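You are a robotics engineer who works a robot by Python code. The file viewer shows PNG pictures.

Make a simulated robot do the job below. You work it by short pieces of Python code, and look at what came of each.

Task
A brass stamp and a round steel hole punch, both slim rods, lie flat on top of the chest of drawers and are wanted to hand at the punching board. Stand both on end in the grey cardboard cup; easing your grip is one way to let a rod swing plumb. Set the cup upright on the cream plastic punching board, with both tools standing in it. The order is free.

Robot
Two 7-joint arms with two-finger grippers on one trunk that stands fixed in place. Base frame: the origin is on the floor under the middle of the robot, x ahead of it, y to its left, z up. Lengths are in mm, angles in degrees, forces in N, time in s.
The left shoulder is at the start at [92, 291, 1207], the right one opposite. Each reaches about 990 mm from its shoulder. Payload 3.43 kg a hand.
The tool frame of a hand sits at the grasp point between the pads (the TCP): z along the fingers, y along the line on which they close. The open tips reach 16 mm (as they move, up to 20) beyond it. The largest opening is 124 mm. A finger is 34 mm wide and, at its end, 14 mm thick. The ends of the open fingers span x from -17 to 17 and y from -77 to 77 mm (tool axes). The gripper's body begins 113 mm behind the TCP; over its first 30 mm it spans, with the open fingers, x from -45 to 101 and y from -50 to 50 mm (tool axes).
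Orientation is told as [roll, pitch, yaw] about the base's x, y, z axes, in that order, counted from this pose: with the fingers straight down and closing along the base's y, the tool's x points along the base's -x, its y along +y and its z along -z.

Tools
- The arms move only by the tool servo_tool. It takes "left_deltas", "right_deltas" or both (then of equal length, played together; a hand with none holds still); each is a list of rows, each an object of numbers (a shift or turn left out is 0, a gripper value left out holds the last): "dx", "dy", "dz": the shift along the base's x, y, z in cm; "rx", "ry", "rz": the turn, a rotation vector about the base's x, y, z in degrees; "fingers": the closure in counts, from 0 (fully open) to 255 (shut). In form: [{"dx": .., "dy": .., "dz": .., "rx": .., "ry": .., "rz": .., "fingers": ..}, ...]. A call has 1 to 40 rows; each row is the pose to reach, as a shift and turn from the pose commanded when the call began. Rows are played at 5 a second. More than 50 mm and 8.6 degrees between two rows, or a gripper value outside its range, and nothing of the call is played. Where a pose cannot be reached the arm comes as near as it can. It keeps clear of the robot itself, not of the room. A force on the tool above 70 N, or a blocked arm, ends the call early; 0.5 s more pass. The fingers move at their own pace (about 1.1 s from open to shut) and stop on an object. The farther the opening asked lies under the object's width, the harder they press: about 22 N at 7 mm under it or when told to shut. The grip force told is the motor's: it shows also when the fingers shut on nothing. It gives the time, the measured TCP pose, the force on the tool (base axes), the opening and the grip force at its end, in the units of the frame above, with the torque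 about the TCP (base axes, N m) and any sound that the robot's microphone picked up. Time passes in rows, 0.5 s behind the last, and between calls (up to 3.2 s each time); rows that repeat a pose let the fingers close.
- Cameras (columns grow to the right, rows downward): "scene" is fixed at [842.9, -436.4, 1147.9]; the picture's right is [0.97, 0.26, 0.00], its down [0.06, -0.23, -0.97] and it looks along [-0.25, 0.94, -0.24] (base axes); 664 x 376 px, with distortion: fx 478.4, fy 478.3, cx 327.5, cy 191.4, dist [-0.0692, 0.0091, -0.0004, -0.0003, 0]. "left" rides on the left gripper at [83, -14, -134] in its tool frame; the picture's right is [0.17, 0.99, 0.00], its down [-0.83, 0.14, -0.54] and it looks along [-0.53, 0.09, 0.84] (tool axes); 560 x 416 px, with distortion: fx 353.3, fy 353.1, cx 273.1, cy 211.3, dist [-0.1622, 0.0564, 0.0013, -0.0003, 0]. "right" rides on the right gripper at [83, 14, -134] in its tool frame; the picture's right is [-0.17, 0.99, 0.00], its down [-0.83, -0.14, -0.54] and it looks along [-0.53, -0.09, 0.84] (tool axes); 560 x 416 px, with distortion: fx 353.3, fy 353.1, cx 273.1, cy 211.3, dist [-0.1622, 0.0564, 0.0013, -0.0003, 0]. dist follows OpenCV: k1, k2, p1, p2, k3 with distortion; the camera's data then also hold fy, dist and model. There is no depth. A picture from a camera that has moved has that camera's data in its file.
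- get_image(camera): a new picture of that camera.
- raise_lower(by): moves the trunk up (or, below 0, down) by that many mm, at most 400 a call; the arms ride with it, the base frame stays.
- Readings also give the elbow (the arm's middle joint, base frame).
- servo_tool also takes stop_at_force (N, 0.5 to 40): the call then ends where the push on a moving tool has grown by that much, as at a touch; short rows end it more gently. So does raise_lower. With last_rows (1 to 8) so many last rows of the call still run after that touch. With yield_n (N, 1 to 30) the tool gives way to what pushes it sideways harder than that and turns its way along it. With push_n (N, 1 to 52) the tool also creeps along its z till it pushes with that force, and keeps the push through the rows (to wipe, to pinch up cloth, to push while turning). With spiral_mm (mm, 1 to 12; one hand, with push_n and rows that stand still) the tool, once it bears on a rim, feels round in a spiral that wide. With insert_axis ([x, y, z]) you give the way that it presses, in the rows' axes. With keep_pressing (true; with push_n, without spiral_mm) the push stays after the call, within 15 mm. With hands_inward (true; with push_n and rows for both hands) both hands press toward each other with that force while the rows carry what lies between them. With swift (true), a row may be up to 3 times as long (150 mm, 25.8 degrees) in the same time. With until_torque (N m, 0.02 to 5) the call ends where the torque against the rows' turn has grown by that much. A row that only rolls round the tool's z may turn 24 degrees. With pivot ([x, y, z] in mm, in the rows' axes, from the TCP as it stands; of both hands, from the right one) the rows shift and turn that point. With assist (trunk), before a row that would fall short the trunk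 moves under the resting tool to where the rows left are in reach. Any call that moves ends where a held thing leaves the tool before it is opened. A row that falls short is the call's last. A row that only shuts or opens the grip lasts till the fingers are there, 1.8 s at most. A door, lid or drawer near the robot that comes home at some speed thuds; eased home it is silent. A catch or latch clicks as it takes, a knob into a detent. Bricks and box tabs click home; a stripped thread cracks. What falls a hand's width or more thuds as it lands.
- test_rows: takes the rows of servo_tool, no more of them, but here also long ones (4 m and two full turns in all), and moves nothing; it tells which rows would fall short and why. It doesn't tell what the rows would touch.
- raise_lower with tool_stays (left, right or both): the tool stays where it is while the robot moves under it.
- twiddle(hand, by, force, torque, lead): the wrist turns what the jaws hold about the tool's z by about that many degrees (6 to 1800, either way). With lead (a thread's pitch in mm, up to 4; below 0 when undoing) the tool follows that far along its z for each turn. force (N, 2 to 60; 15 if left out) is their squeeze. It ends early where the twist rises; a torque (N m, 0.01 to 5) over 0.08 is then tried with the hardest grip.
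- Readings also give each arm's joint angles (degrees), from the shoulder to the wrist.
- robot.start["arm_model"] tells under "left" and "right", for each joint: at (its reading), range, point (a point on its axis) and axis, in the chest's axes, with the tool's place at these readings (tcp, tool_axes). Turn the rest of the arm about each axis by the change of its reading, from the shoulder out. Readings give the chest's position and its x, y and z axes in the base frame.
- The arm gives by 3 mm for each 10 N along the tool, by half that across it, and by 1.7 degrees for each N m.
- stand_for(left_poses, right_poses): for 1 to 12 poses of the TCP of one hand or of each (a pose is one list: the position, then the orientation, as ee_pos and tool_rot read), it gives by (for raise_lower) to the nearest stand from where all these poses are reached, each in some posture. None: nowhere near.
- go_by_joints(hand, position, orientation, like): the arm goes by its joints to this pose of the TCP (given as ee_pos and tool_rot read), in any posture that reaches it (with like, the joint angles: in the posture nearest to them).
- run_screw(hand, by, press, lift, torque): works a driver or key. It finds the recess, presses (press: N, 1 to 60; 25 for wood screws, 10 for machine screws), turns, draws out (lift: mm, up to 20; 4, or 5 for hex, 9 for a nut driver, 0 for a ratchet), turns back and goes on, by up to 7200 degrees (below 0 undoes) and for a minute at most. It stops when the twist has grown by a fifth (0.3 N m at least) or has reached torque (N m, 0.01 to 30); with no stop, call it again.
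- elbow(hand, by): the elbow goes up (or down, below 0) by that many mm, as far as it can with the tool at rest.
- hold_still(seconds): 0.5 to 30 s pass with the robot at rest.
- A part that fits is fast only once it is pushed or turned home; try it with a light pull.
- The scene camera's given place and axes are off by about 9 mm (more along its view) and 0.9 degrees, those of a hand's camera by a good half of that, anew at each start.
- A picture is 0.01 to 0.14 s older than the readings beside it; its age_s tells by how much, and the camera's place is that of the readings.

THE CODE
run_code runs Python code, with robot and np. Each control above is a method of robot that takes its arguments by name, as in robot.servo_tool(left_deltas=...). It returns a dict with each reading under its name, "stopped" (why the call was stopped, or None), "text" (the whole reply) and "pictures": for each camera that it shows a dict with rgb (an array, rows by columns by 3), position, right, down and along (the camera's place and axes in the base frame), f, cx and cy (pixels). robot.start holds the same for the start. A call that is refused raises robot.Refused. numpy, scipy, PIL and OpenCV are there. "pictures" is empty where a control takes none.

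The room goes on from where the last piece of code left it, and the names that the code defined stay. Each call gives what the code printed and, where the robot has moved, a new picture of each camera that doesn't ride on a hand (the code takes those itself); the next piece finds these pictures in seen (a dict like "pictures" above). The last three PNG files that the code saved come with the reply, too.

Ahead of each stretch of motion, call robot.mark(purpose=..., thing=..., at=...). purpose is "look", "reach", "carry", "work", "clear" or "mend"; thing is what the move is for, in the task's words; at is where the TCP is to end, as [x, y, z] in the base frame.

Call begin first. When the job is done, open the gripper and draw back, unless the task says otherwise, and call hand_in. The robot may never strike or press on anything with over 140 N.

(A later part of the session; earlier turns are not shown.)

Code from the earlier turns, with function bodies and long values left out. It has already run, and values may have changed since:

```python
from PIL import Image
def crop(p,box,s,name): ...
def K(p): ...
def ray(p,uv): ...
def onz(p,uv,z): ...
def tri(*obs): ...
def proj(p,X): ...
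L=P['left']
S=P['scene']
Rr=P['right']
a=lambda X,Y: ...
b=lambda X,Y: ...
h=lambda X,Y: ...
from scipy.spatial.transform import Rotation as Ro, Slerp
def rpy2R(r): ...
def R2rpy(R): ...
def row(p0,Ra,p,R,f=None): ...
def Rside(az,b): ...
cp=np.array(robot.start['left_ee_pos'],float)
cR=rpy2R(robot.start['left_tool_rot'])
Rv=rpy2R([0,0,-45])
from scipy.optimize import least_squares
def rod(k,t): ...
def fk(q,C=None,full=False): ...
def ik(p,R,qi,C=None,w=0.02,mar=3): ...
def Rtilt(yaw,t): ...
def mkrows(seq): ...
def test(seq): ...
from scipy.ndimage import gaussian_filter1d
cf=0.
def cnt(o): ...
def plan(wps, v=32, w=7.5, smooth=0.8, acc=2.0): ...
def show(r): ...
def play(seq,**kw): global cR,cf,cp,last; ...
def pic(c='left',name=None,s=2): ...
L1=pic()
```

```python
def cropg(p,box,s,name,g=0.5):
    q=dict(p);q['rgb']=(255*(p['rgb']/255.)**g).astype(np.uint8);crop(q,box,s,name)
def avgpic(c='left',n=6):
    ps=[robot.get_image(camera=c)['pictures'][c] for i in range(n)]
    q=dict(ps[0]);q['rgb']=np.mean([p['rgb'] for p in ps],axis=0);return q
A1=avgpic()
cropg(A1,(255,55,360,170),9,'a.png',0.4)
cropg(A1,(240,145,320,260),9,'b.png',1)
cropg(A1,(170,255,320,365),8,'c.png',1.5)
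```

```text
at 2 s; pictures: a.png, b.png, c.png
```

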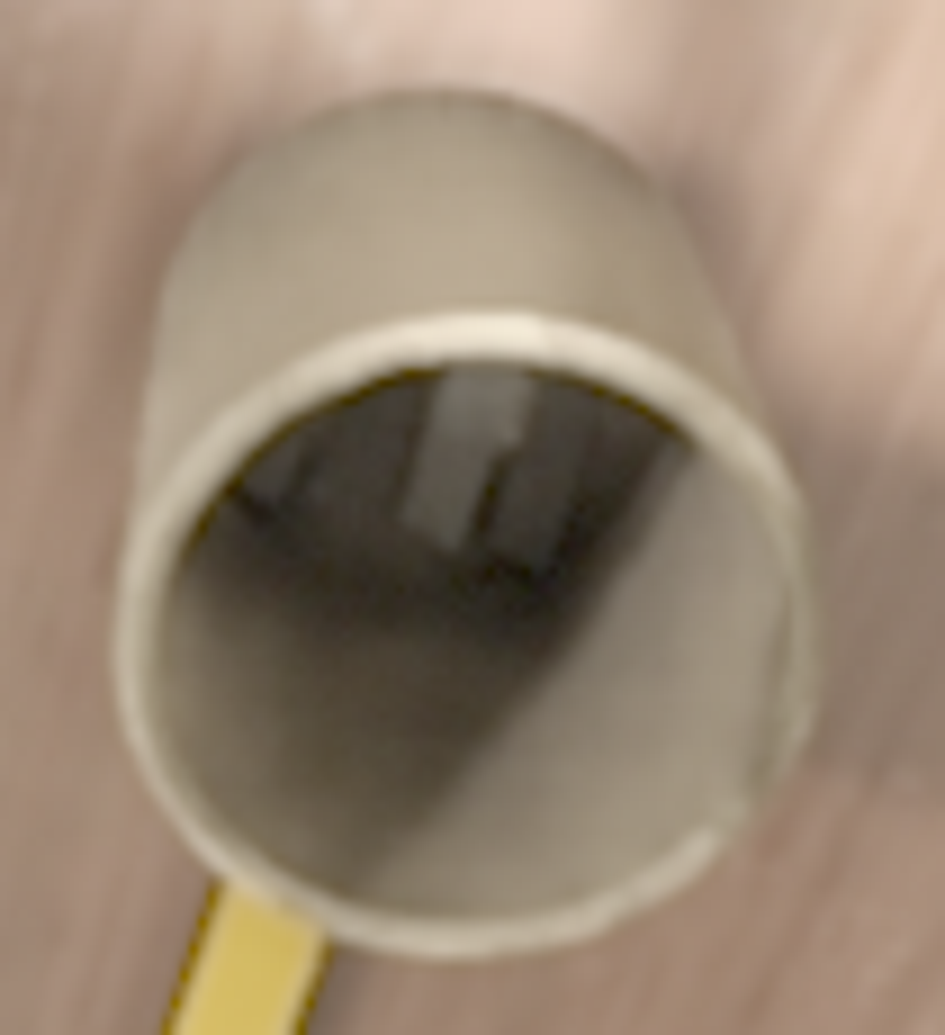

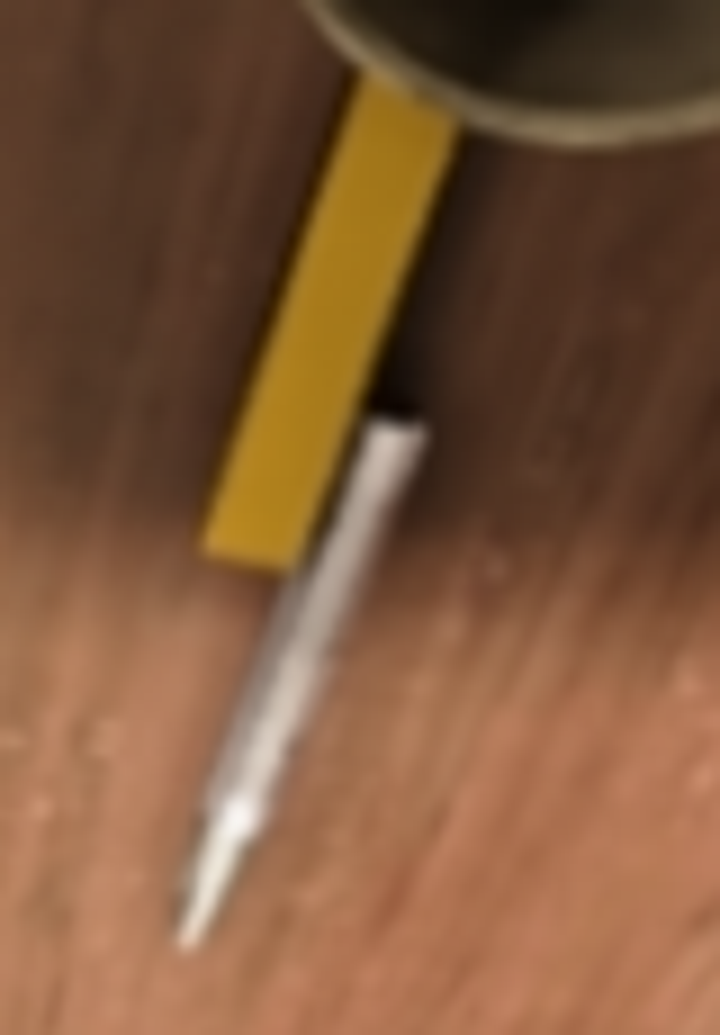

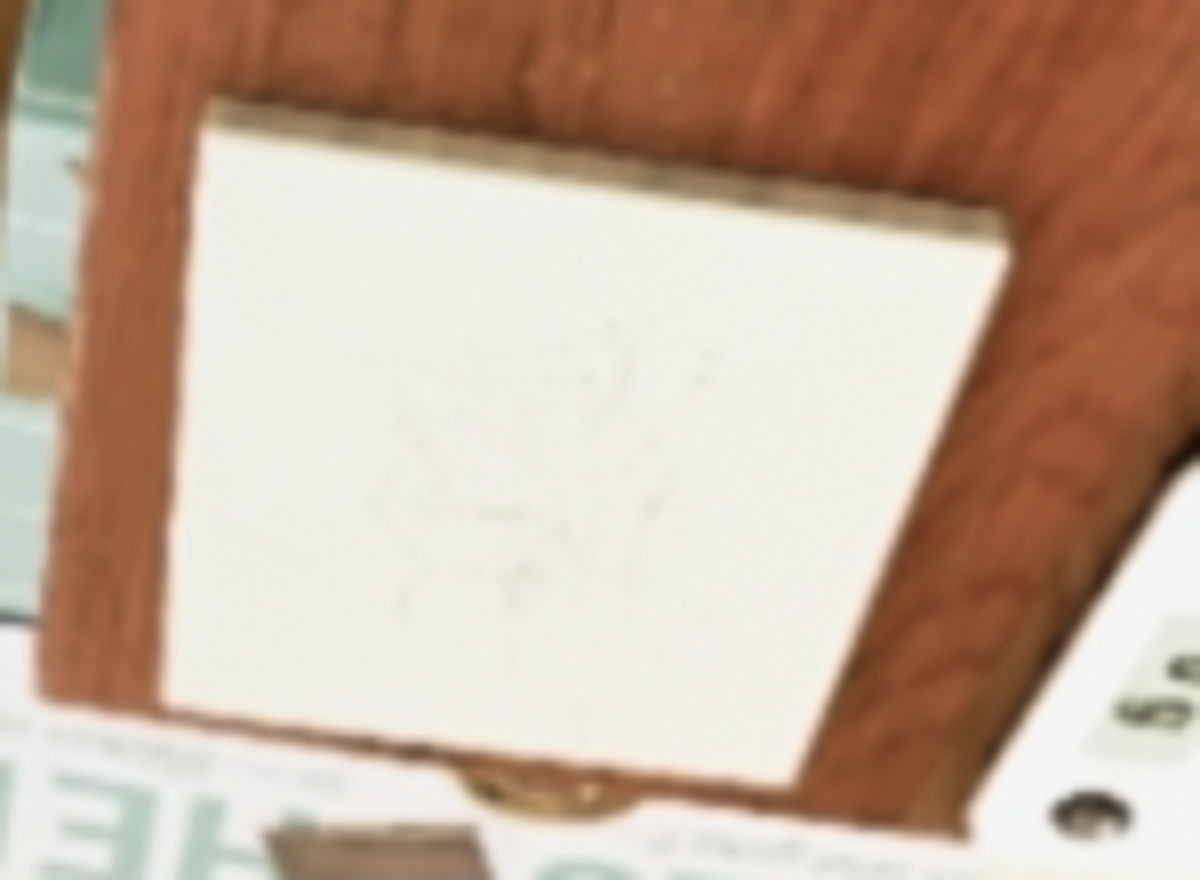

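```python
a1=lambda X,Y:(255+X/9-.5,55+Y/9-.5)
b1=lambda X,Y:(240+X/9-.5,145+Y/9-.5)
c1=lambda X,Y:(170+X/8-.5,255+Y/8-.5)
def fitc(obs,x0,z=None,r=None):
    def f(x):
        zz=x[2] if z is None else z; rr=x[3] if r is None else r
        return [np.linalg.norm(onz(p,uv,zz)[:2]-x[:2])-rr for p,uvs in obs for uv in uvs]
    s=least_squares(f,x0);return s.x,np.std(s.fun)
rim0=[a(777,450),a(1155,435),a(975,279),a(955,608),a(830,335),a(1110,333),a(1100,555),a(825,558)]
rim1=[a1(113,640),a1(490,312),a1(818,660),a1(460,960),a1(230,400),a1(735,420),a1(720,852),a1(205,866)]
print(fitc([(L,rim0),(L1,rim1)],[572,623,853,29]))
for z in [850,853,856]: print(z,fitc([(L1,rim1)],[572,623,z,29],z=z))
base0=[a(780,230),a(830,160),a(930,122),a(1020,160),a(1068,225)]
base1=[a1(190,230),a1(280,135),a1(430,90),a1(570,120),a1(670,205)]
print('base',fitc([(L,base0),(L1,base1)],[572,623,785,29.5],r=29.5))
print('tip',tri((L,a(90,836)),(L1,b1(185,950))))
print('st',tri((L,a(337,627)),(L1,b1(201,553))),tri((L,a(367,663)),(L1,b1(293,570))))
print('butt',tri((L,a(481,620)),(L1,b1(395,425))))
print('c1',tri((L,h(294,457)),(L1,c1(202,126))),'c2',tri((L,h(414,556)),(L1,c1(1012,246))),'c3',tri((L,h(273,644)),(L1,c1(793,787))))
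print([onz(L1,c1(*q),795) for q in [(202,126),(1012,246),(793,787),(162,706)]])
```

```text
(array([583.7, 627. , 833. ,  31.5]), np.float64(0.8094703823248975))
850 (array([576.7, 630.2, 845.1,  29.6]), np.float64(0.2028248783212234))
853 (array([575.2, 630.7, 853. ,  29.2]), np.float64(0.2002895672776285))
856 (array([573.8, 631.3, 853.7,  28.9]), np.float64(0.197754256307049))
base (array([585.9, 626.9, 759.8,  29.5]), np.float64(0.6318830439677064))
tip (array([736.8, 482.7, 772.5]), [1.7036160637055573, 1.703616063705752])
st (array([670.6, 527.9, 780.3]), [0.9899082085880408, 0.9899082085880617]) (array([681.3, 534.7, 776. ]), [1.3598869568336833, 1.3598869568336407])
butt (array([670.9, 555.7, 770.9]), [1.3991474772575363, 1.3991474772577197])
c1 (array([724.8, 384.8, 777.9]), [0.13215129363920727, 0.13215129363928485]) c2 (array([822. , 489.6, 774.8]), [1.6587921289963212, 1.6587921289965166]) c3 (array([971.5, 352.4, 777.2]), [1.872882473337054, 1.872882473337135])
[array([710.2, 400.8, 795. ]), array([801.3, 501.3, 795. ]), array([945.7, 370.1, 795. ]), array([854.8, 269. , 795. ])]
at 2 s; pictures: none, as the robot has not moved
```

```python
S1=avgpic('scene')
rp=np.array(robot.start['right_ee_pos']);lp=np.array(robot.start['left_ee_pos'])
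print(proj(S,[rp+[0,-70,-16],rp+[0,70,-16],lp+[0,-70,-16],lp+[0,70,-16]]))
R1=rpy2R(last['left_tool_rot']);p1=np.array(last['left_ee_pos'])
print(proj(S,[p1+R1@[0,-57,18],p1+R1@[0,57,18]]))
cropg(S,(235,70,300,115),16,'a.png',0.7)
cropg(S1,(275,125,360,175),14,'b.png',0.6)
cropg(A1,(100,120,460,290),4,'c.png',0.6)
print(L1['position'],p1+R1@[83,-14,-134])
```

```text
[[101.2 151. ]
 [179.3 134. ]
 [258.1 103.5]
 [282.1 100.1]]
[[302.8 164.2]
 [343.5 159.3]]
[ 463.   675.9 1090. ] [ 463.3  674.6 1090.8]
at 2 s; pictures: a.png, b.png, c.png
```

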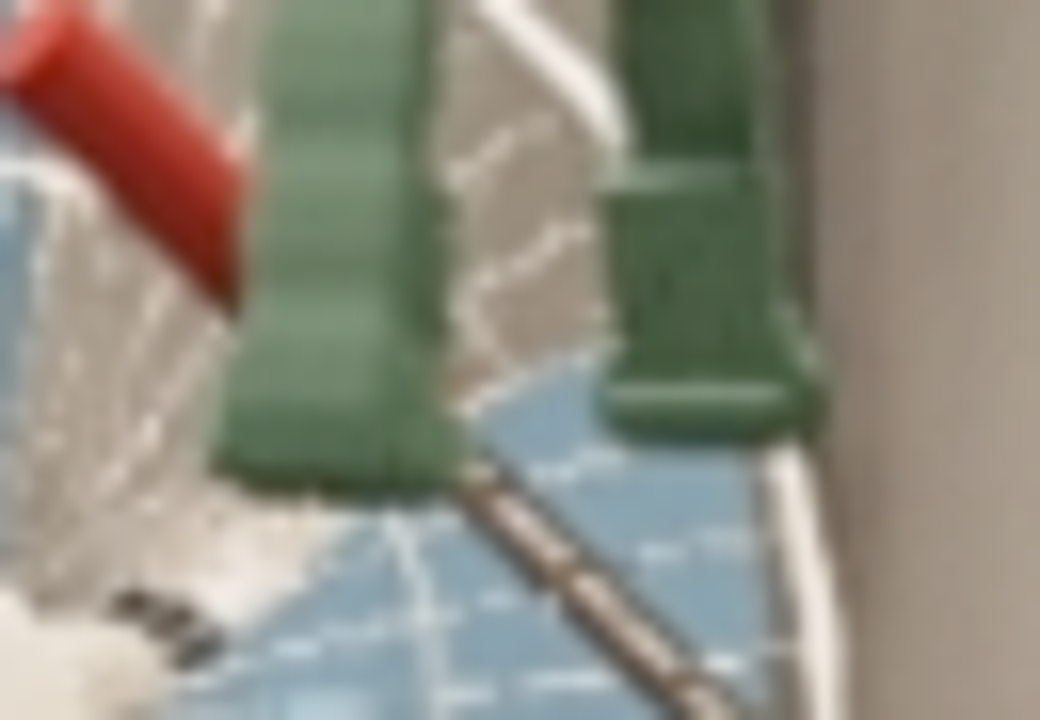

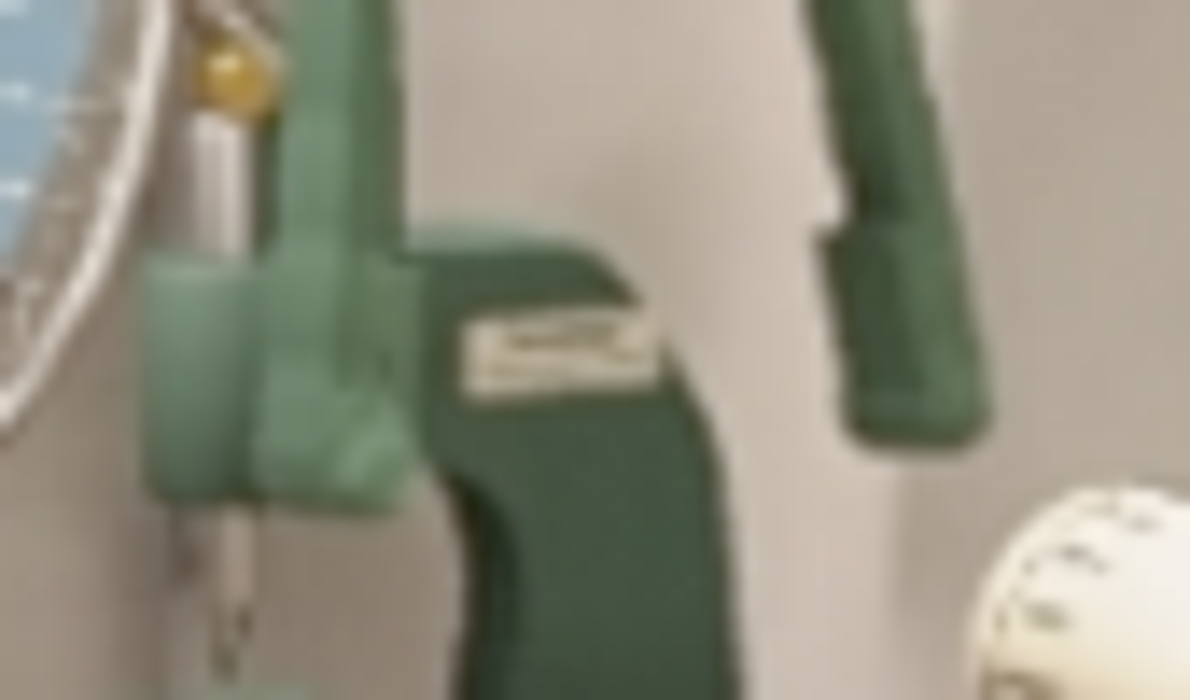

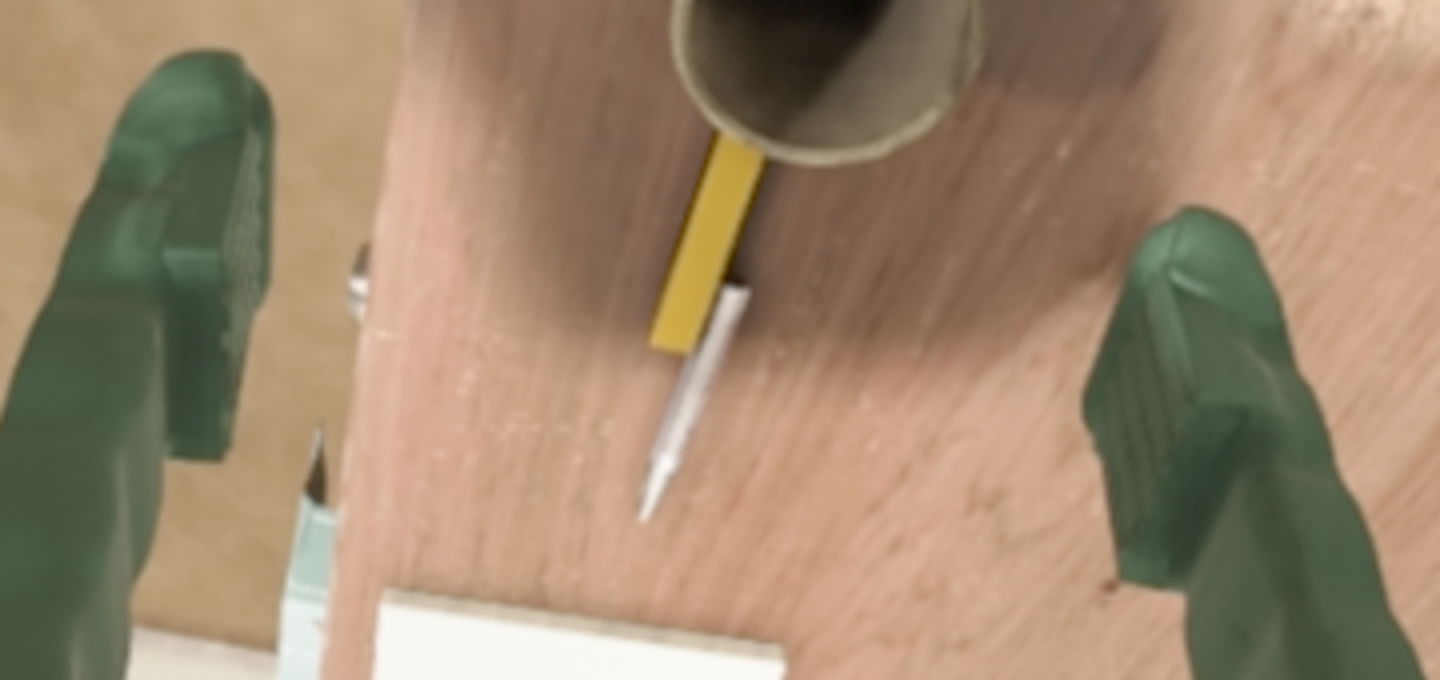

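```python
def cor(p,e):
    q=dict(p);R=np.array([p['right'],p['down'],p['along']]).T
    q['position']=np.array(p['position'])+R@e[:3];R=R@Ro.from_rotvec(e[3:],degrees=True).as_matrix()
    q['right'],q['down'],q['along']=R.T;return q
views={'S':(S,0),'L':(L,1),'L1':(L1,1),'R':(Rr,2)}
OBS={'tip':{'L':a(90,836),'S':b(1003,836),'L1':b1(185,950)},
'snf':{'L':a(337,627),'S':b(693,682),'L1':b1(201,553)},
'snb':{'L':a(367,663),'S':b(735,670),'L1':b1(293,570)},
'sff':{'L':a(680,414),'S':b(468,560)},
'sfb':{'L':a(715,458),'S':b(515,548)},
'butt':{'L':a(481,620),'L1':b1(395,425)},
'rim':{'L':tuple(proj(L,np.r_[fitc([(L,rim0)],[572,623,845,29],z=845)[0][:2],845])[0]),'S':b(351,217),'L1':tuple(proj(L1,np.r_[fitc([(L1,rim1)],[572,623,845,29],z=845)[0][:2],845])[0])},
'c1':{'L':h(294,457),'S':h(753,537),'L1':c1(202,126),'R':h(1073,366)},
'c2':{'L':h(414,556),'S':h(859,508),'L1':c1(1012,246)},
'c3':{'L':h(273,644),'S':h(1021,578),'L1':c1(793,787),'R':h(984,591)},
'c4':{'S':h(911,622),'L1':c1(162,706)},
'stain':{'L':h(990,90),'S':h(556,404)},
'knot':{'L':h(532,587),'L1':(100+1109/4-.5,120+587/4-.5)},
'knob':{'L':h(330,337),'S':h(706,662),'R':h(987,257)},
'bolt':{'L':h(960,346),'S':b(638,262),'L1':h(1024,56)},
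}
KN=[(rp+[0,-70,-16],(101.7,146.5)),(rp+[0,70,-16],(177.8,130.4)),(lp+[0,-70,-16],(256.1,100.7)),(lp+[0,70,-16],(279,97.4)),(p1+R1@[0,-57,18],(298.8,160.8)),(p1+R1@[0,57,18],(340.2,156.5))]
TC=dict(L1);TC['position']=np.array([83.,-14,-134])
for k in ['right','down','along']:TC[k]=rpy2R(robot.start['left_tool_rot']).T@L[k]
d1=lambda X,Y:(100+X/4-.5,120+Y/4-.5)
PAD=[((1,-1),d1(222,252)),((-1,-1),d1(226,460)),((1,1),d1(1197,408)),((-1,1),d1(1122,582))]
def bundle(extra=None):
    names=list(OBS);vn=[v for v in views if v!='S']
    X0=[tri(*[(views[v][0],uv) for v,uv in OBS[n].items()])[0] for n in names]
    def un(x):
        E=x[:18].reshape(3,6);pad=x[18:21];V=x[21:21+6*len(vn)].reshape(-1,6);X=dict(zip(names,x[21+6*len(vn):].reshape(-1,3)))
        C={v:cor(p,E[i]+(V[vn.index(v)] if v in vn else 0)) for v,(p,i) in views.items()};return E,pad,V,X,C
    def f(x):
        E,pad,V,X,C=un(x);r=[]
        for n in names:
            for v,uv in OBS[n].items(): r+=list((proj(C[v],X[n])[0]-uv)/0.6)
        for Xk,uv in KN:r+=list((proj(C['S'],Xk)[0]-uv)/0.8)
        T=cor(TC,E[1])
        for (sx,sy),uv in PAD:r+=list((proj(T,[sx*pad[0],sy*pad[1],pad[2]])[0]-uv)/1.5)
        r+=list((pad-[12,48,-15])/[3,2,5])
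        r+=list(E[0]/[5,5,9,.55,.55,.55])+list(E[1]/[3,3,5,.35,.35,.35])+list(E[2]/[3,3,5,.35,.35,.35])+list((V/[.8,.8,.8,.1,.1,.1]).ravel())
        if extra:r+=list(extra(X,T))
        return np.array(r)
    s=least_squares(f,np.r_[np.zeros(18),12,48,-15,np.zeros(6*len(vn)),np.ravel(X0)],loss='soft_l1',f_scale=1.5)
    E,pad,V,X,C=un(s.x);print('rms',np.std(s.fun),np.abs(s.fun).max());print(E.round(2).tolist(),pad)
    for n in X:print(n,X[n])
    return E,X,C
E,X,C=bundle()
print(fitc([(C['L'],rim0),(C['L1'],rim1)],[572,623,853,29]),fitc([(C['L'],rim0),(C['L1'],rim1)],[572,623,853,29],z=X['rim'][2]))
print(fitc([(C['L'],base0),(C['L1'],base1),(C['S'],[b(350,570)])],[572,623,785,30],r=30))
```

```text
rms 9.165474398274675 95.22868060131648
[[1.31, 1.59, -10.76, -0.33, 0.35, -0.24], [-1.29, 1.95, 0.18, -0.36, 0.08, -0.25], [-0.75, 1.39, -3.02, -0.27, -0.11, 0.07]] [ 12.   48.3 -20. ]
tip [734.6 484.4 783.2]
snf [670.2 528.2 789.4]
snb [677.8 536.1 789.3]
sff [614.9 585.3 788.4]
sfb [622.5 593.3 789. ]
butt [668.8 556.1 782.6]
rim [582.  625.8 844.4]
c1 [723.3 388.3 788.9]
c2 [816.3 492.5 788.2]
c3 [963.  358.7 790.6]
c4 [870.5 254.1 790.6]
stain [365.3 819.2 780.5]
knot [849.4 601.8 774.7]
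knob [683.2 383.1 655.5]
bolt [606.2 808.9 788.4]
(array([582.5, 625.7, 843.7,  30.7]), np.float64(0.3697382473565334)) (array([582.2, 625.7, 861.5,  30.6]), np.float64(0.3841111104911926))
(array([583.6, 624.9, 781.2,  30. ]), np.float64(1.2100499809697336))
at 2 s; pictures: none, as the robot has not moved
```

```python
for n in OBS: print(n,{v:(proj(C[v],X[n])[0]-uv).round(1).tolist() for v,uv in OBS[n].items()})
del OBS['bolt']
E,X,C=bundle()
print(fitc([(C['L'],rim0),(C['L1'],rim1)],[572,623,853,29]))
print(fitc([(C['L'],base0),(C['L1'],base1),(C['S'],[b(350,570)])],[572,623,785,30],r=30))
```

```text
tip {'L': [-0.1, 0.1], 'S': [0.3, -0.2], 'L1': [-0.1, -0.3]}
snf {'L': [-0.4, -0.3], 'S': [-0.4, -0.0], 'L1': [0.5, 0.1]}
snb {'L': [0.4, -0.0], 'S': [0.2, 0.1], 'L1': [-0.2, 0.1]}
sff {'L': [0.1, 0.3], 'S': [-0.4, 0.2]}
sfb {'L': [0.1, 0.3], 'S': [-0.4, 0.2]}
butt {'L': [0.0, -0.0], 'L1': [0.0, 0.0]}
rim {'L': [0.3, -0.3], 'S': [0.0, 0.2], 'L1': [-0.0, 0.3]}
c1 {'L': [-0.1, -0.7], 'S': [-0.4, 0.6], 'L1': [0.5, 0.9], 'R': [0.3, 0.0]}
c2 {'L': [0.5, 0.2], 'S': [-0.3, 0.5], 'L1': [-0.2, 0.3]}
c3 {'L': [0.5, 0.0], 'S': [0.2, -0.2], 'L1': [-0.5, -0.2], 'R': [-0.1, 0.2]}
c4 {'S': [0.2, -0.1], 'L1': [-0.2, -0.2]}
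stain {'L': [-0.0, -0.0], 'S': [0.1, -0.0]}
knot {'L': [-0.0, -0.1], 'L1': [0.0, 0.0]}
knob {'L': [0.1, -0.2], 'S': [0.4, -0.4], 'R': [-0.4, -0.1]}
bolt {'L': [-57.1, 31.5], 'S': [0.4, -0.4], 'L1': [-0.0, -1.2]}
rms 0.4502230970721739 1.415045459235008
[[0.73, 1.87, -9.52, -0.31, 0.36, -0.17], [-1.43, 1.83, 1.35, -0.3, 0.15, -0.18], [-0.36, 1.1, -2.9, -0.18, -0.07, 0.07]] [ 12.   48.1 -19.5]
tip [733.8 485.3 782.9]
snf [669.6 529.  789.3]
snb [677.1 536.8 789.3]
sff [614.1 586.1 788.2]
sfb [621.8 594.  788.8]
butt [667.8 556.9 783.3]
rim [581.7 626.  844.7]
c1 [722.5 389.4 788.3]
c2 [815.3 493.2 787.8]
c3 [961.9 359.7 789.8]
c4 [869.4 255.5 789.6]
stain [364.7 819.7 780.7]
knot [845.6 602.3 777. ]
knob [682.2 384.3 655. ]
(array([581.9, 626. , 844.3,  30.5]), np.float64(0.23626122091797264))
(array([583.5, 625.2, 781.3,  30. ]), np.float64(1.008020053561899))
at 2 s; pictures: none, as the robot has not moved
```

```python
Rt=Rtilt(-42,38)
B=np.array([834,382.])
test([([566,640,880],Rt),([582,626,822],Rt),([582,626,870],Rt),([*B,870],Rt),([*B,830],Rt),([800,410,910],Rt),([615,593,860],Rv),([615,593,798],Rv),([615,593,900],Rv),([*B,970],Rside(0,8)),([*B,875],Rside(0,8)),([780,386,930],Rside(0,8)),([666,558,860],Rv),([666,558,798],Rv),([666,558,900],Rv),([*B,970],Rside(0,8)),([*B,885],Rside(0,8))])
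play(plan([([564,640,880],Rt,cnt(95)),([582,626,822],Rt,cnt(90))],v=25))
L2=pic()
```

```text
every row is in reach
stopped None {'ee_pos': [583.0, 625.4, 820.8], 'tool_rot': [-0.1, -37.9, -42.1], 'force': [-0.2, -0.9, 0.0], 'torque': [0.01, 0.01, 0.0], 'opening': 91.7, 'gripper_force': 0.0, 'joint angles': [-25.5, 106.5, 16.3, 79.5, -11.6, 34.1, 70.4], 'elbow': [209.7, 656.8, 1244.9]} [76.2, -0.2, 1217.9]
   t: 4.4
   left joints allow a turn about the tool's z of: [300.0, -110.0]
cmd [582. 626. 822.] [  0. -38. -42.] 69.91935483870967
at 4 s; pictures: scene, left.png
```

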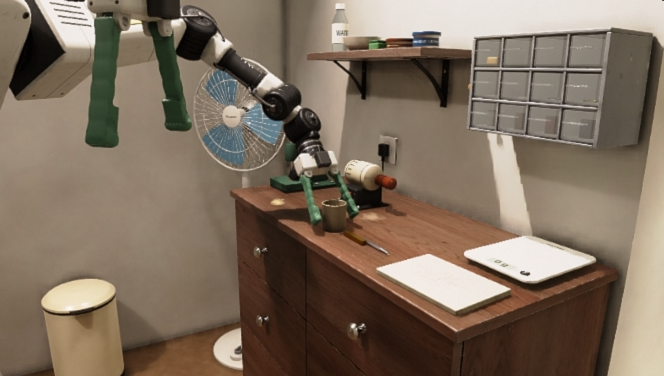

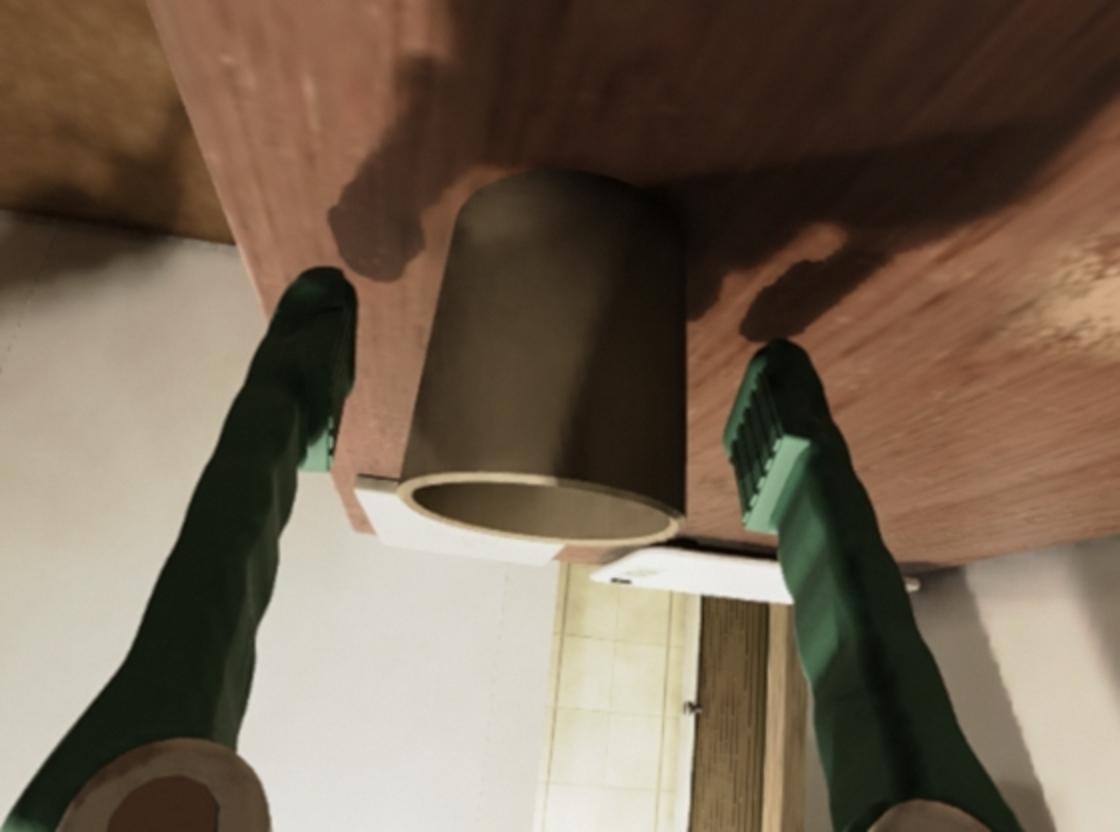

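```python
from PIL import ImageDraw
def circ(c,r,z): t=np.linspace(0,2*np.pi,60);return np.c_[c[0]+r*np.cos(t),c[1]+r*np.sin(t),np.full(60,z)]
def over(p,lines,box,s,name,g=0.7):
    im=Image.fromarray((255*(p['rgb']/255.)**g).astype(np.uint8)).crop(box);im=im.resize((im.width*s,im.height*s),Image.BICUBIC);d=ImageDraw.Draw(im)
    for l in lines:
        uv=(proj(p,l)+.5-box[:2])*s;d.line([tuple(x) for x in uv],fill=(0,255,255),width=1)
    im.save(name)
over(cor(L2,E[1]),[circ([582,626],30.5,844.4),circ([582,626],30.5,779)],(160,70,400,290),5,'a.png')
```

```text
at 4 s; pictures: a.png
```

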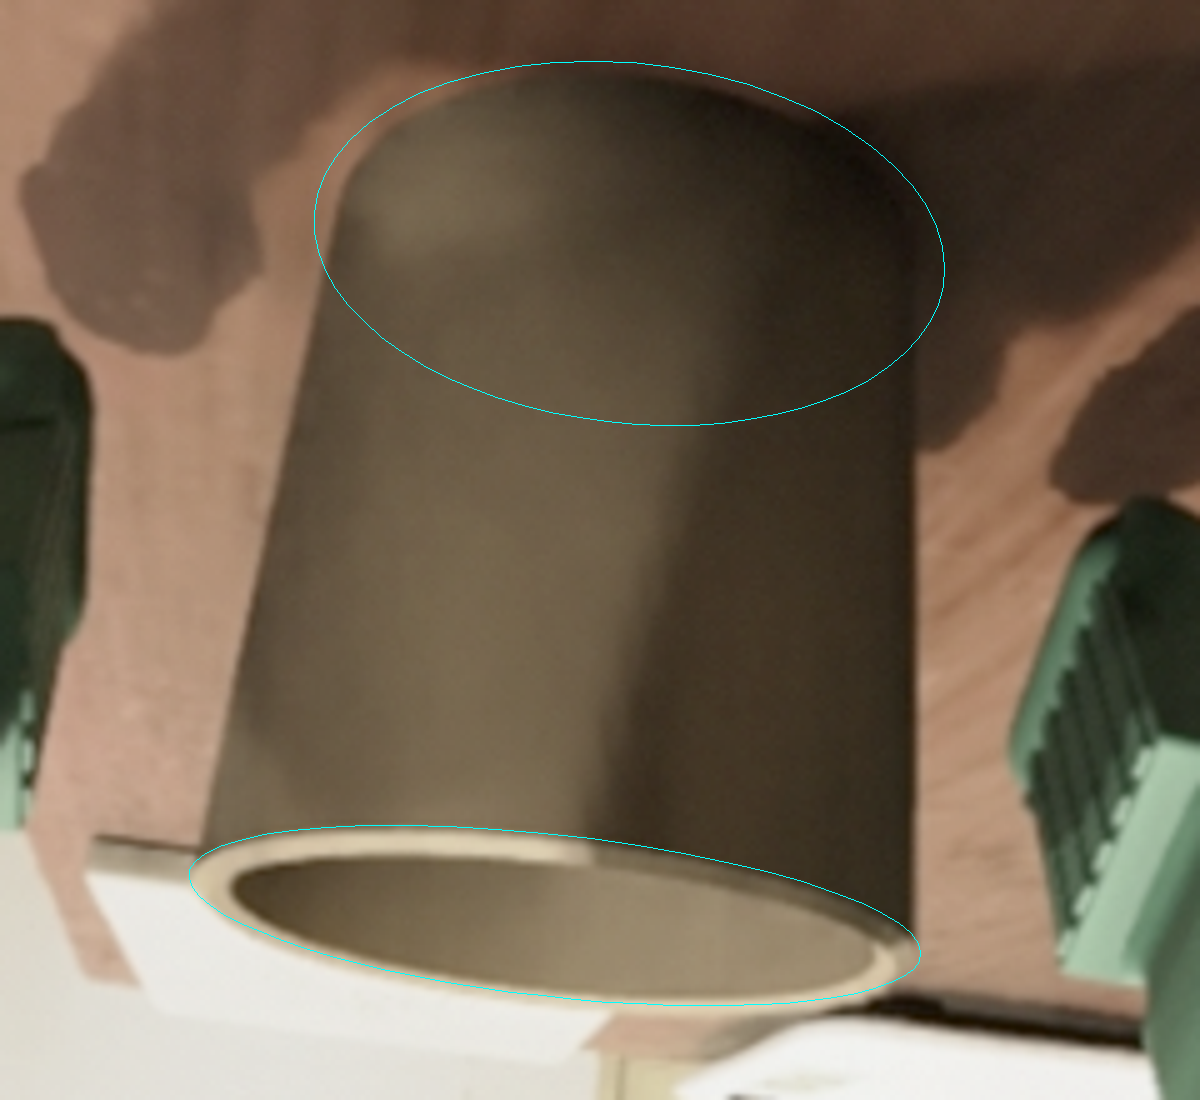

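```python
play([(cp,cR,cnt(70)),(cp,cR,cnt(53.5))]);
```

```text
stopped None {'ee_pos': [582.4, 625.3, 819.7], 'tool_rot': [-0.1, -38.0, -42.0], 'force': [0.4, -0.1, 0.0], 'mean force': [0.09, 0.06, 0.0], 'torque': [0.02, 0.02, -0.02], 'opening': 56.6, 'gripper_force': 6.3, 'joint angles': [-25.4, 106.3, 16.2, 79.6, -11.6, 33.9, 70.3], 'elbow': [209.3, 658.1, 1242.9]} [76.3, -0.2, 1217.9]
   t: 5.3
   left joints allow a turn about the tool's z of: [300.0, -110.0]
cmd [582. 626. 822.] [  0. -38. -42.] 144.97983870967744
at 5 s; pictures: scene
```

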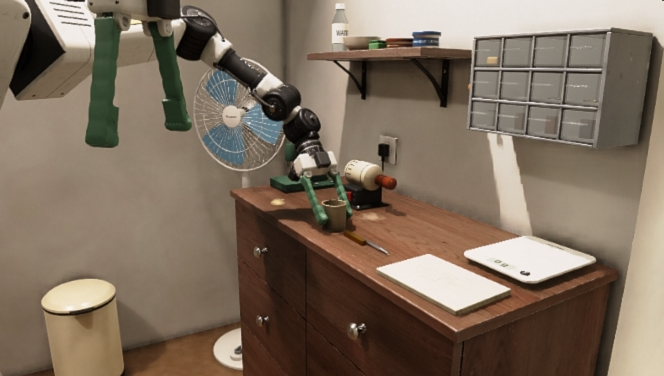

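```python
robot.mark(purpose='carry',thing='grey cardboard cup',at=[834,382,832])
play(plan([([584,624,872],Rt),([*B,872],Rt),([*B,840],Rt)],v=32))
L3=pic();S3=pic('scene')
```

```text
stopped None {'ee_pos': [835.3, 380.8, 839.7], 'tool_rot': [-0.1, -37.9, -42.1], 'force': [-0.1, -0.1, -0.1], 'torque': [0.02, 0.02, 0.02], 'opening': 56.6, 'gripper_force': 6.4, 'joint angles': [-50.7, 145.0, 40.3, 56.4, -8.0, 29.8, 98.9], 'elbow': [420.6, 495.0, 1218.9]} [76.3, -0.3, 1217.9]
   t: 9.0
   left joints allow a turn about the tool's z of: [270.0, -100.0]
cmd [834. 382. 840.] [  0. -38. -42.] 144.97983870967744
at 9 s; pictures: scene, left.png, scene.png
```

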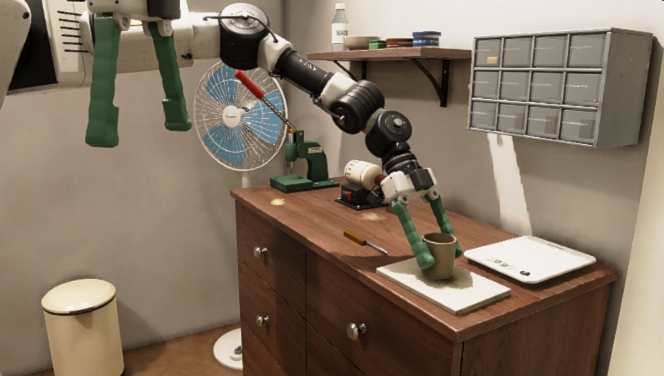

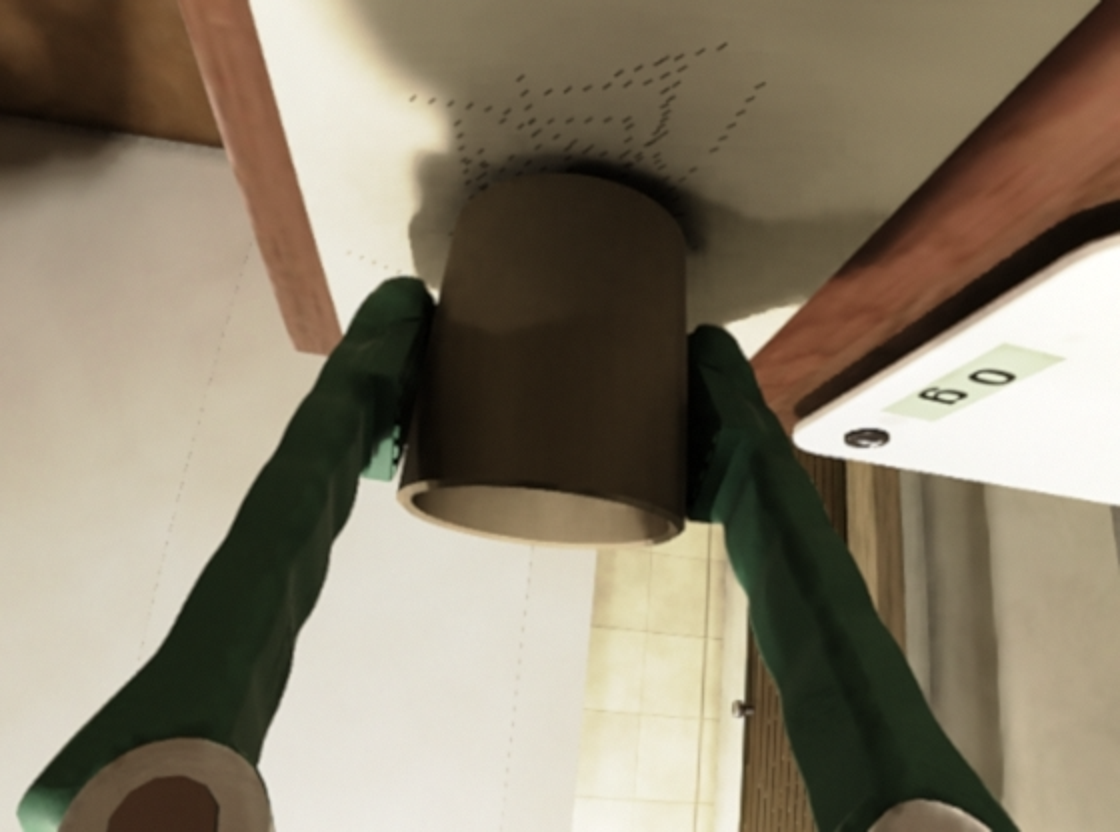

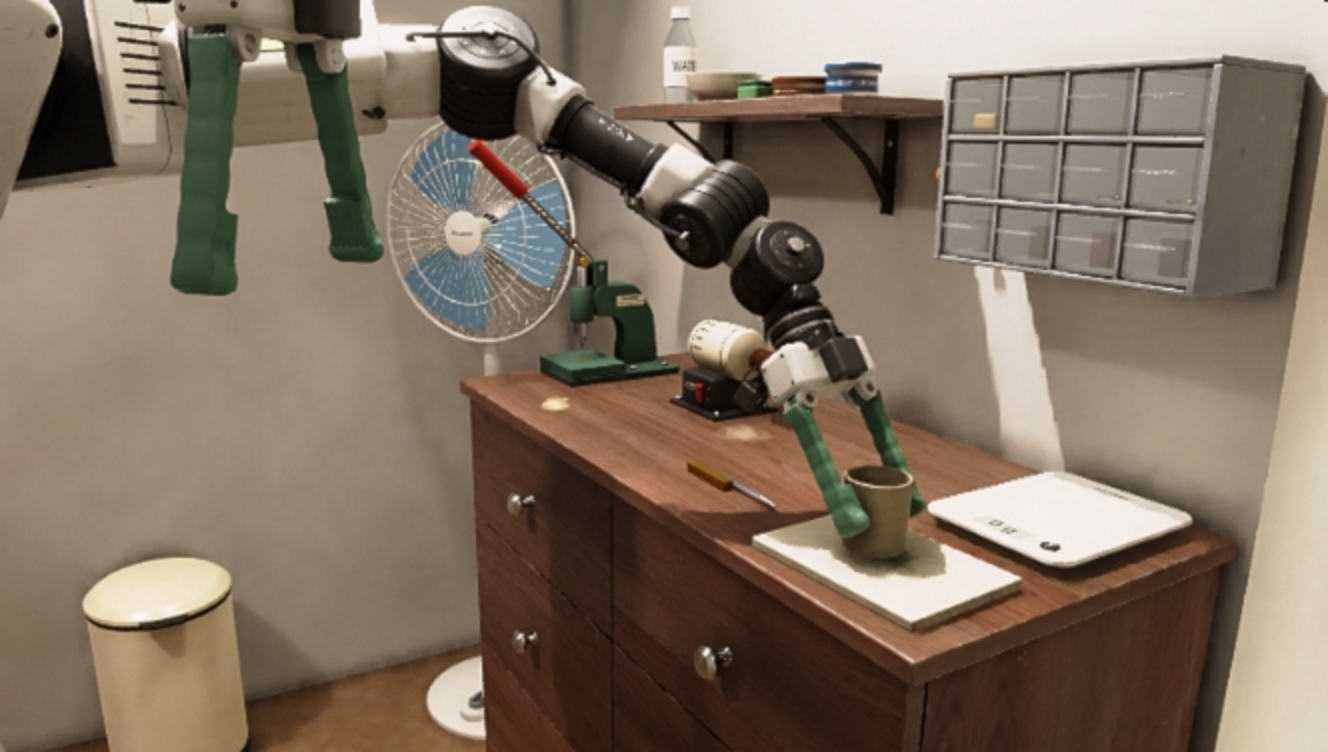

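```python
play([([*B,z],Rt,cf) for z in np.arange(837.5,826,-2.)],stop_at_force=2.5)
L4=pic()
```

```text
stopped stopped in row 5 (left hand): the force on the tool changed by as much as was asked; the commanded pose now lies on the row's line, as far along as the tool got {'ee_pos': [834.2, 381.7, 831.5], 'tool_rot': [0.0, -37.9, -42.0], 'force': [-0.2, 0.2, 0.3], 'torque': [0.0, -0.02, 0.03], 'opening': 56.6, 'gripper_force': 6.0, 'joint angles': [-51.7, 145.1, 40.4, 55.9, -7.6, 29.6, 98.7], 'elbow': [417.8, 491.8, 1213.2]} [76.2, -0.3, 1217.9]
   t: 10.6
   left joints allow a turn about the tool's z of: [270.0, -100.0]
   stopped in row 5 (left hand): the force on the tool changed by as much as was asked; the commanded pose now lies on the row's line, as far along as the tool got
cmd [834.2 381.7 831.5] [  0.  -37.9 -42. ] 144.97983870967744
at 11 s; pictures: scene, left.png
```

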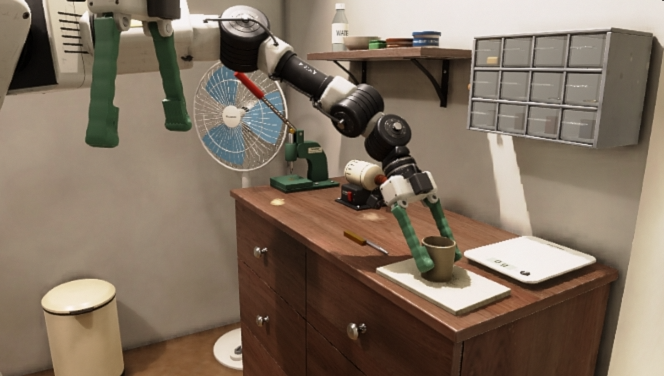

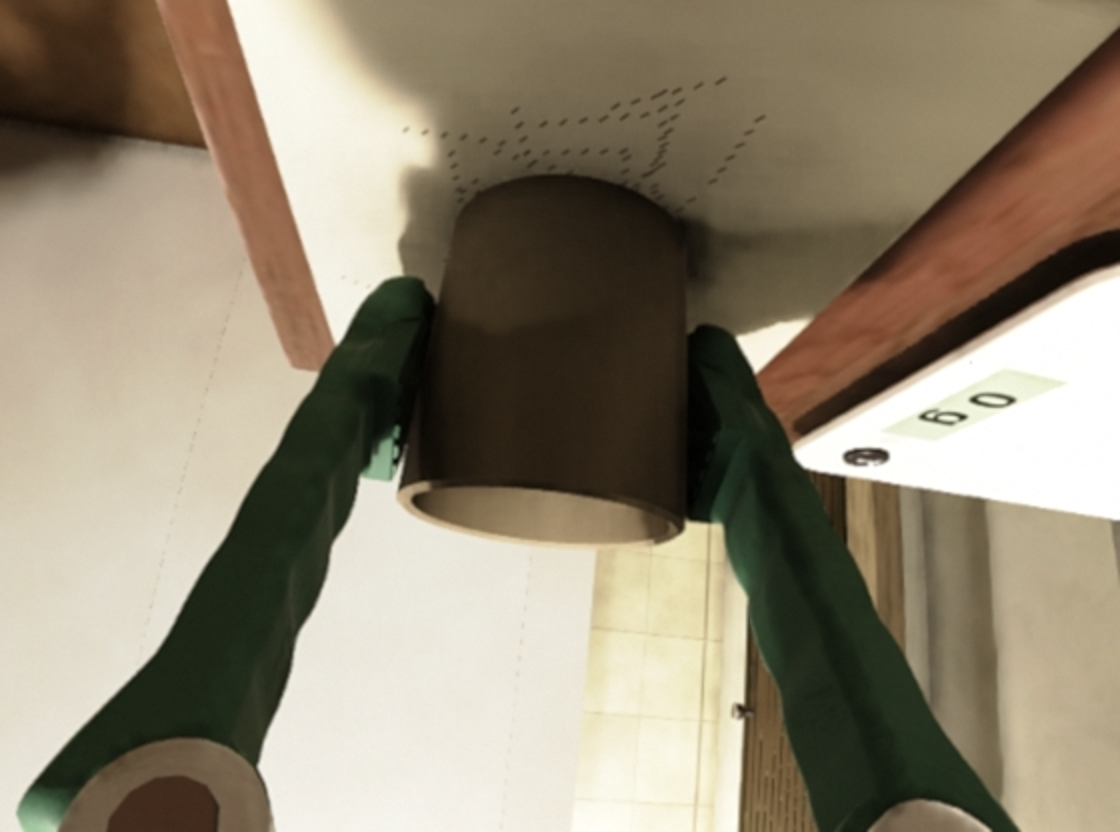

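```python
cR=Rt;cp=np.array([834,382,831.5])
robot.mark(purpose='clear',thing='grey cardboard cup',at=[795,417,880])
seq=[(cp,Rt,cnt(70)),(cp,Rt,cnt(84))];cf=cnt(84)
play(seq+plan([([795,417,880],Rt)],v=25))
L5=pic(name='a.png')
Rs=Rtilt(-46,0)
robot.mark(purpose='reach',thing='brass stamp',at=[620,588,799])
play(plan([([635,572,875],Rs,cnt(32)),([620,588,835],Rs)]))
L6=avgpic();cropg(L6,(0,0,560,416),2,'b.png',0.7)
```

```text
stopped None {'ee_pos': [793.9, 417.0, 881.2], 'tool_rot': [0.0, -37.9, -42.0], 'force': [0.7, 0.1, -0.6], 'torque': [0.02, -0.01, -0.01], 'opening': 83.7, 'gripper_force': 0.1, 'joint angles': [-41.4, 136.8, 37.0, 68.6, -11.0, 27.8, 95.9], 'elbow': [380.6, 538.2, 1262.6]} [76.3, -0.2, 1217.9]
   t: 12.8
   left joints allow a turn about the tool's z of: [290.0, -110.0]
cmd [795. 417. 880.] [  0. -38. -42.] 82.25806451612904
stopped None {'ee_pos': [619.4, 588.8, 835.4], 'tool_rot': [-0.2, -0.2, -46.3], 'force': [0.1, 0.0, 0.2], 'torque': [-0.01, 0.0, -0.03], 'opening': 31.3, 'gripper_force': 0.0, 'joint angles': [-30.9, 139.2, 16.0, 73.5, -38.4, 33.0, 79.1], 'elbow': [374.1, 535.0, 1311.6]} [76.2, -0.3, 1217.6]
   t: 15.4
   left joints allow a turn about the tool's z of: [260.0, -110.0]
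cmd [620. 588. 835.] [  0.   0. -46.] 189.19354838709677
at 15 s; pictures: scene, a.png, b.png
```

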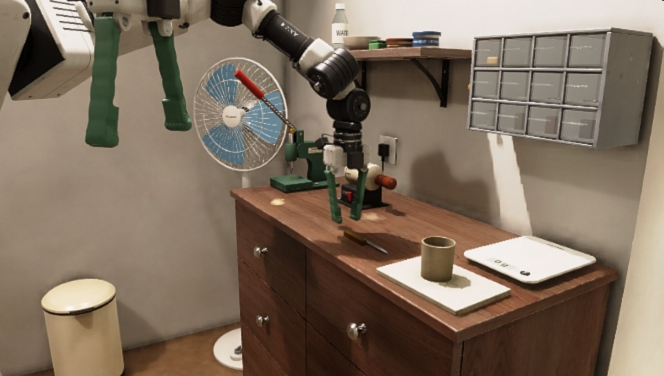

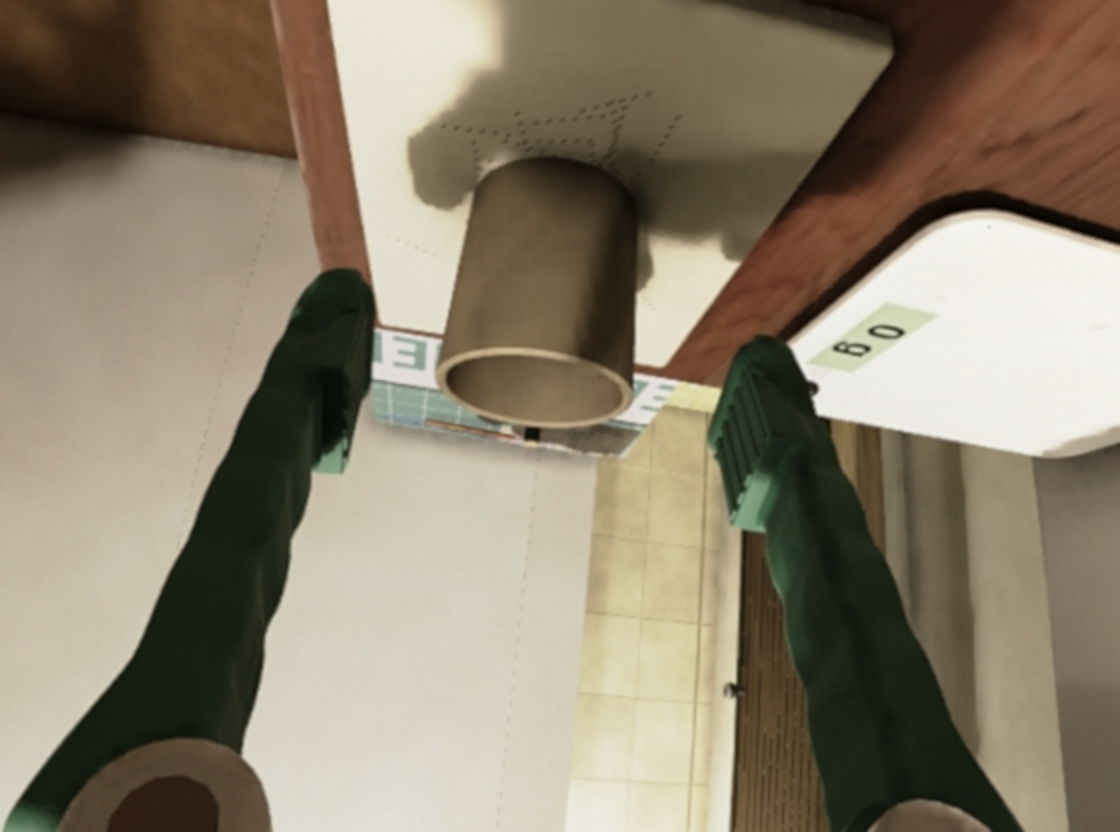

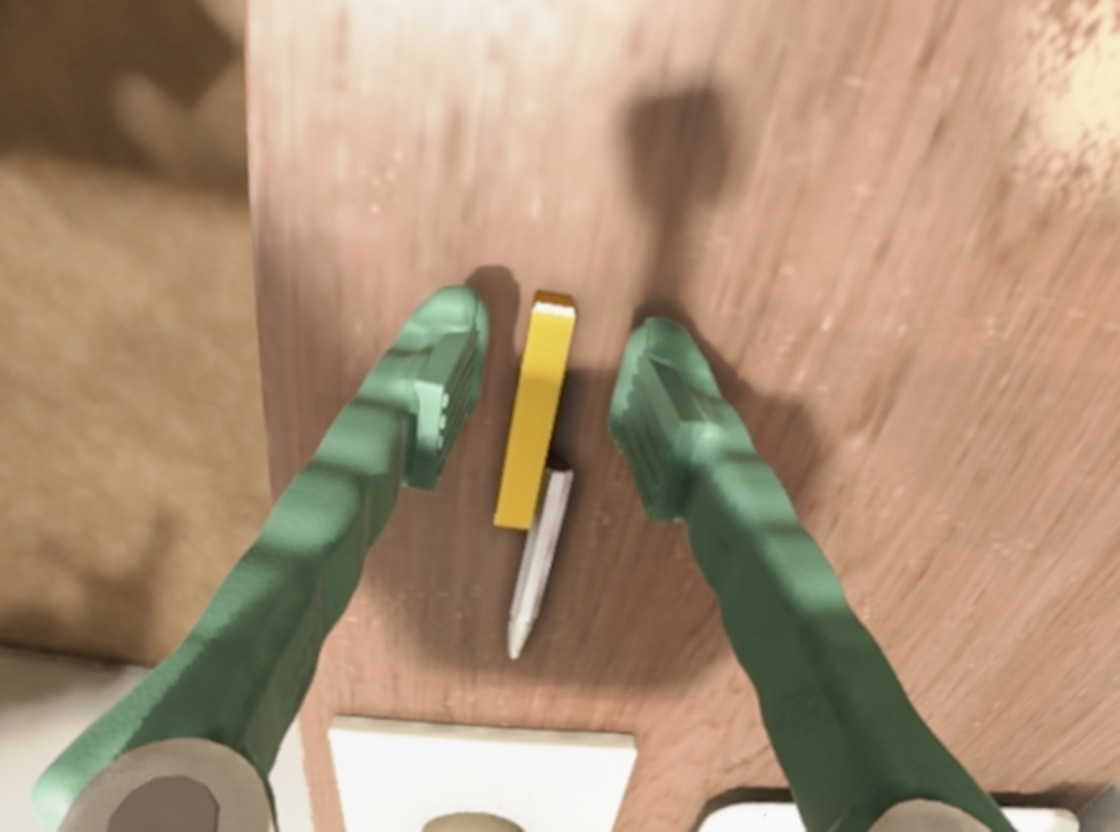

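```python
C6=cor(L6,E[1])
over(C6,[np.array([X[k] for k in ['snf','snb','sfb','sff','snf']]),np.array([X['butt'],X['tip']])],(200,130,360,340),5,'a.png',0.8)
over(cor(L5,E[1]),[circ([834,382],30.5,856),circ([834,382],28,790)],(200,60,340,230),6,'b.png')
S6=avgpic('scene');over(cor(S6,E[0]),[circ([834,382],30.5,856),circ([834,382],28,790)],(320,195,470,295),8,'c.png')
```

```text
at 15 s; pictures: a.png, b.png, c.png
```

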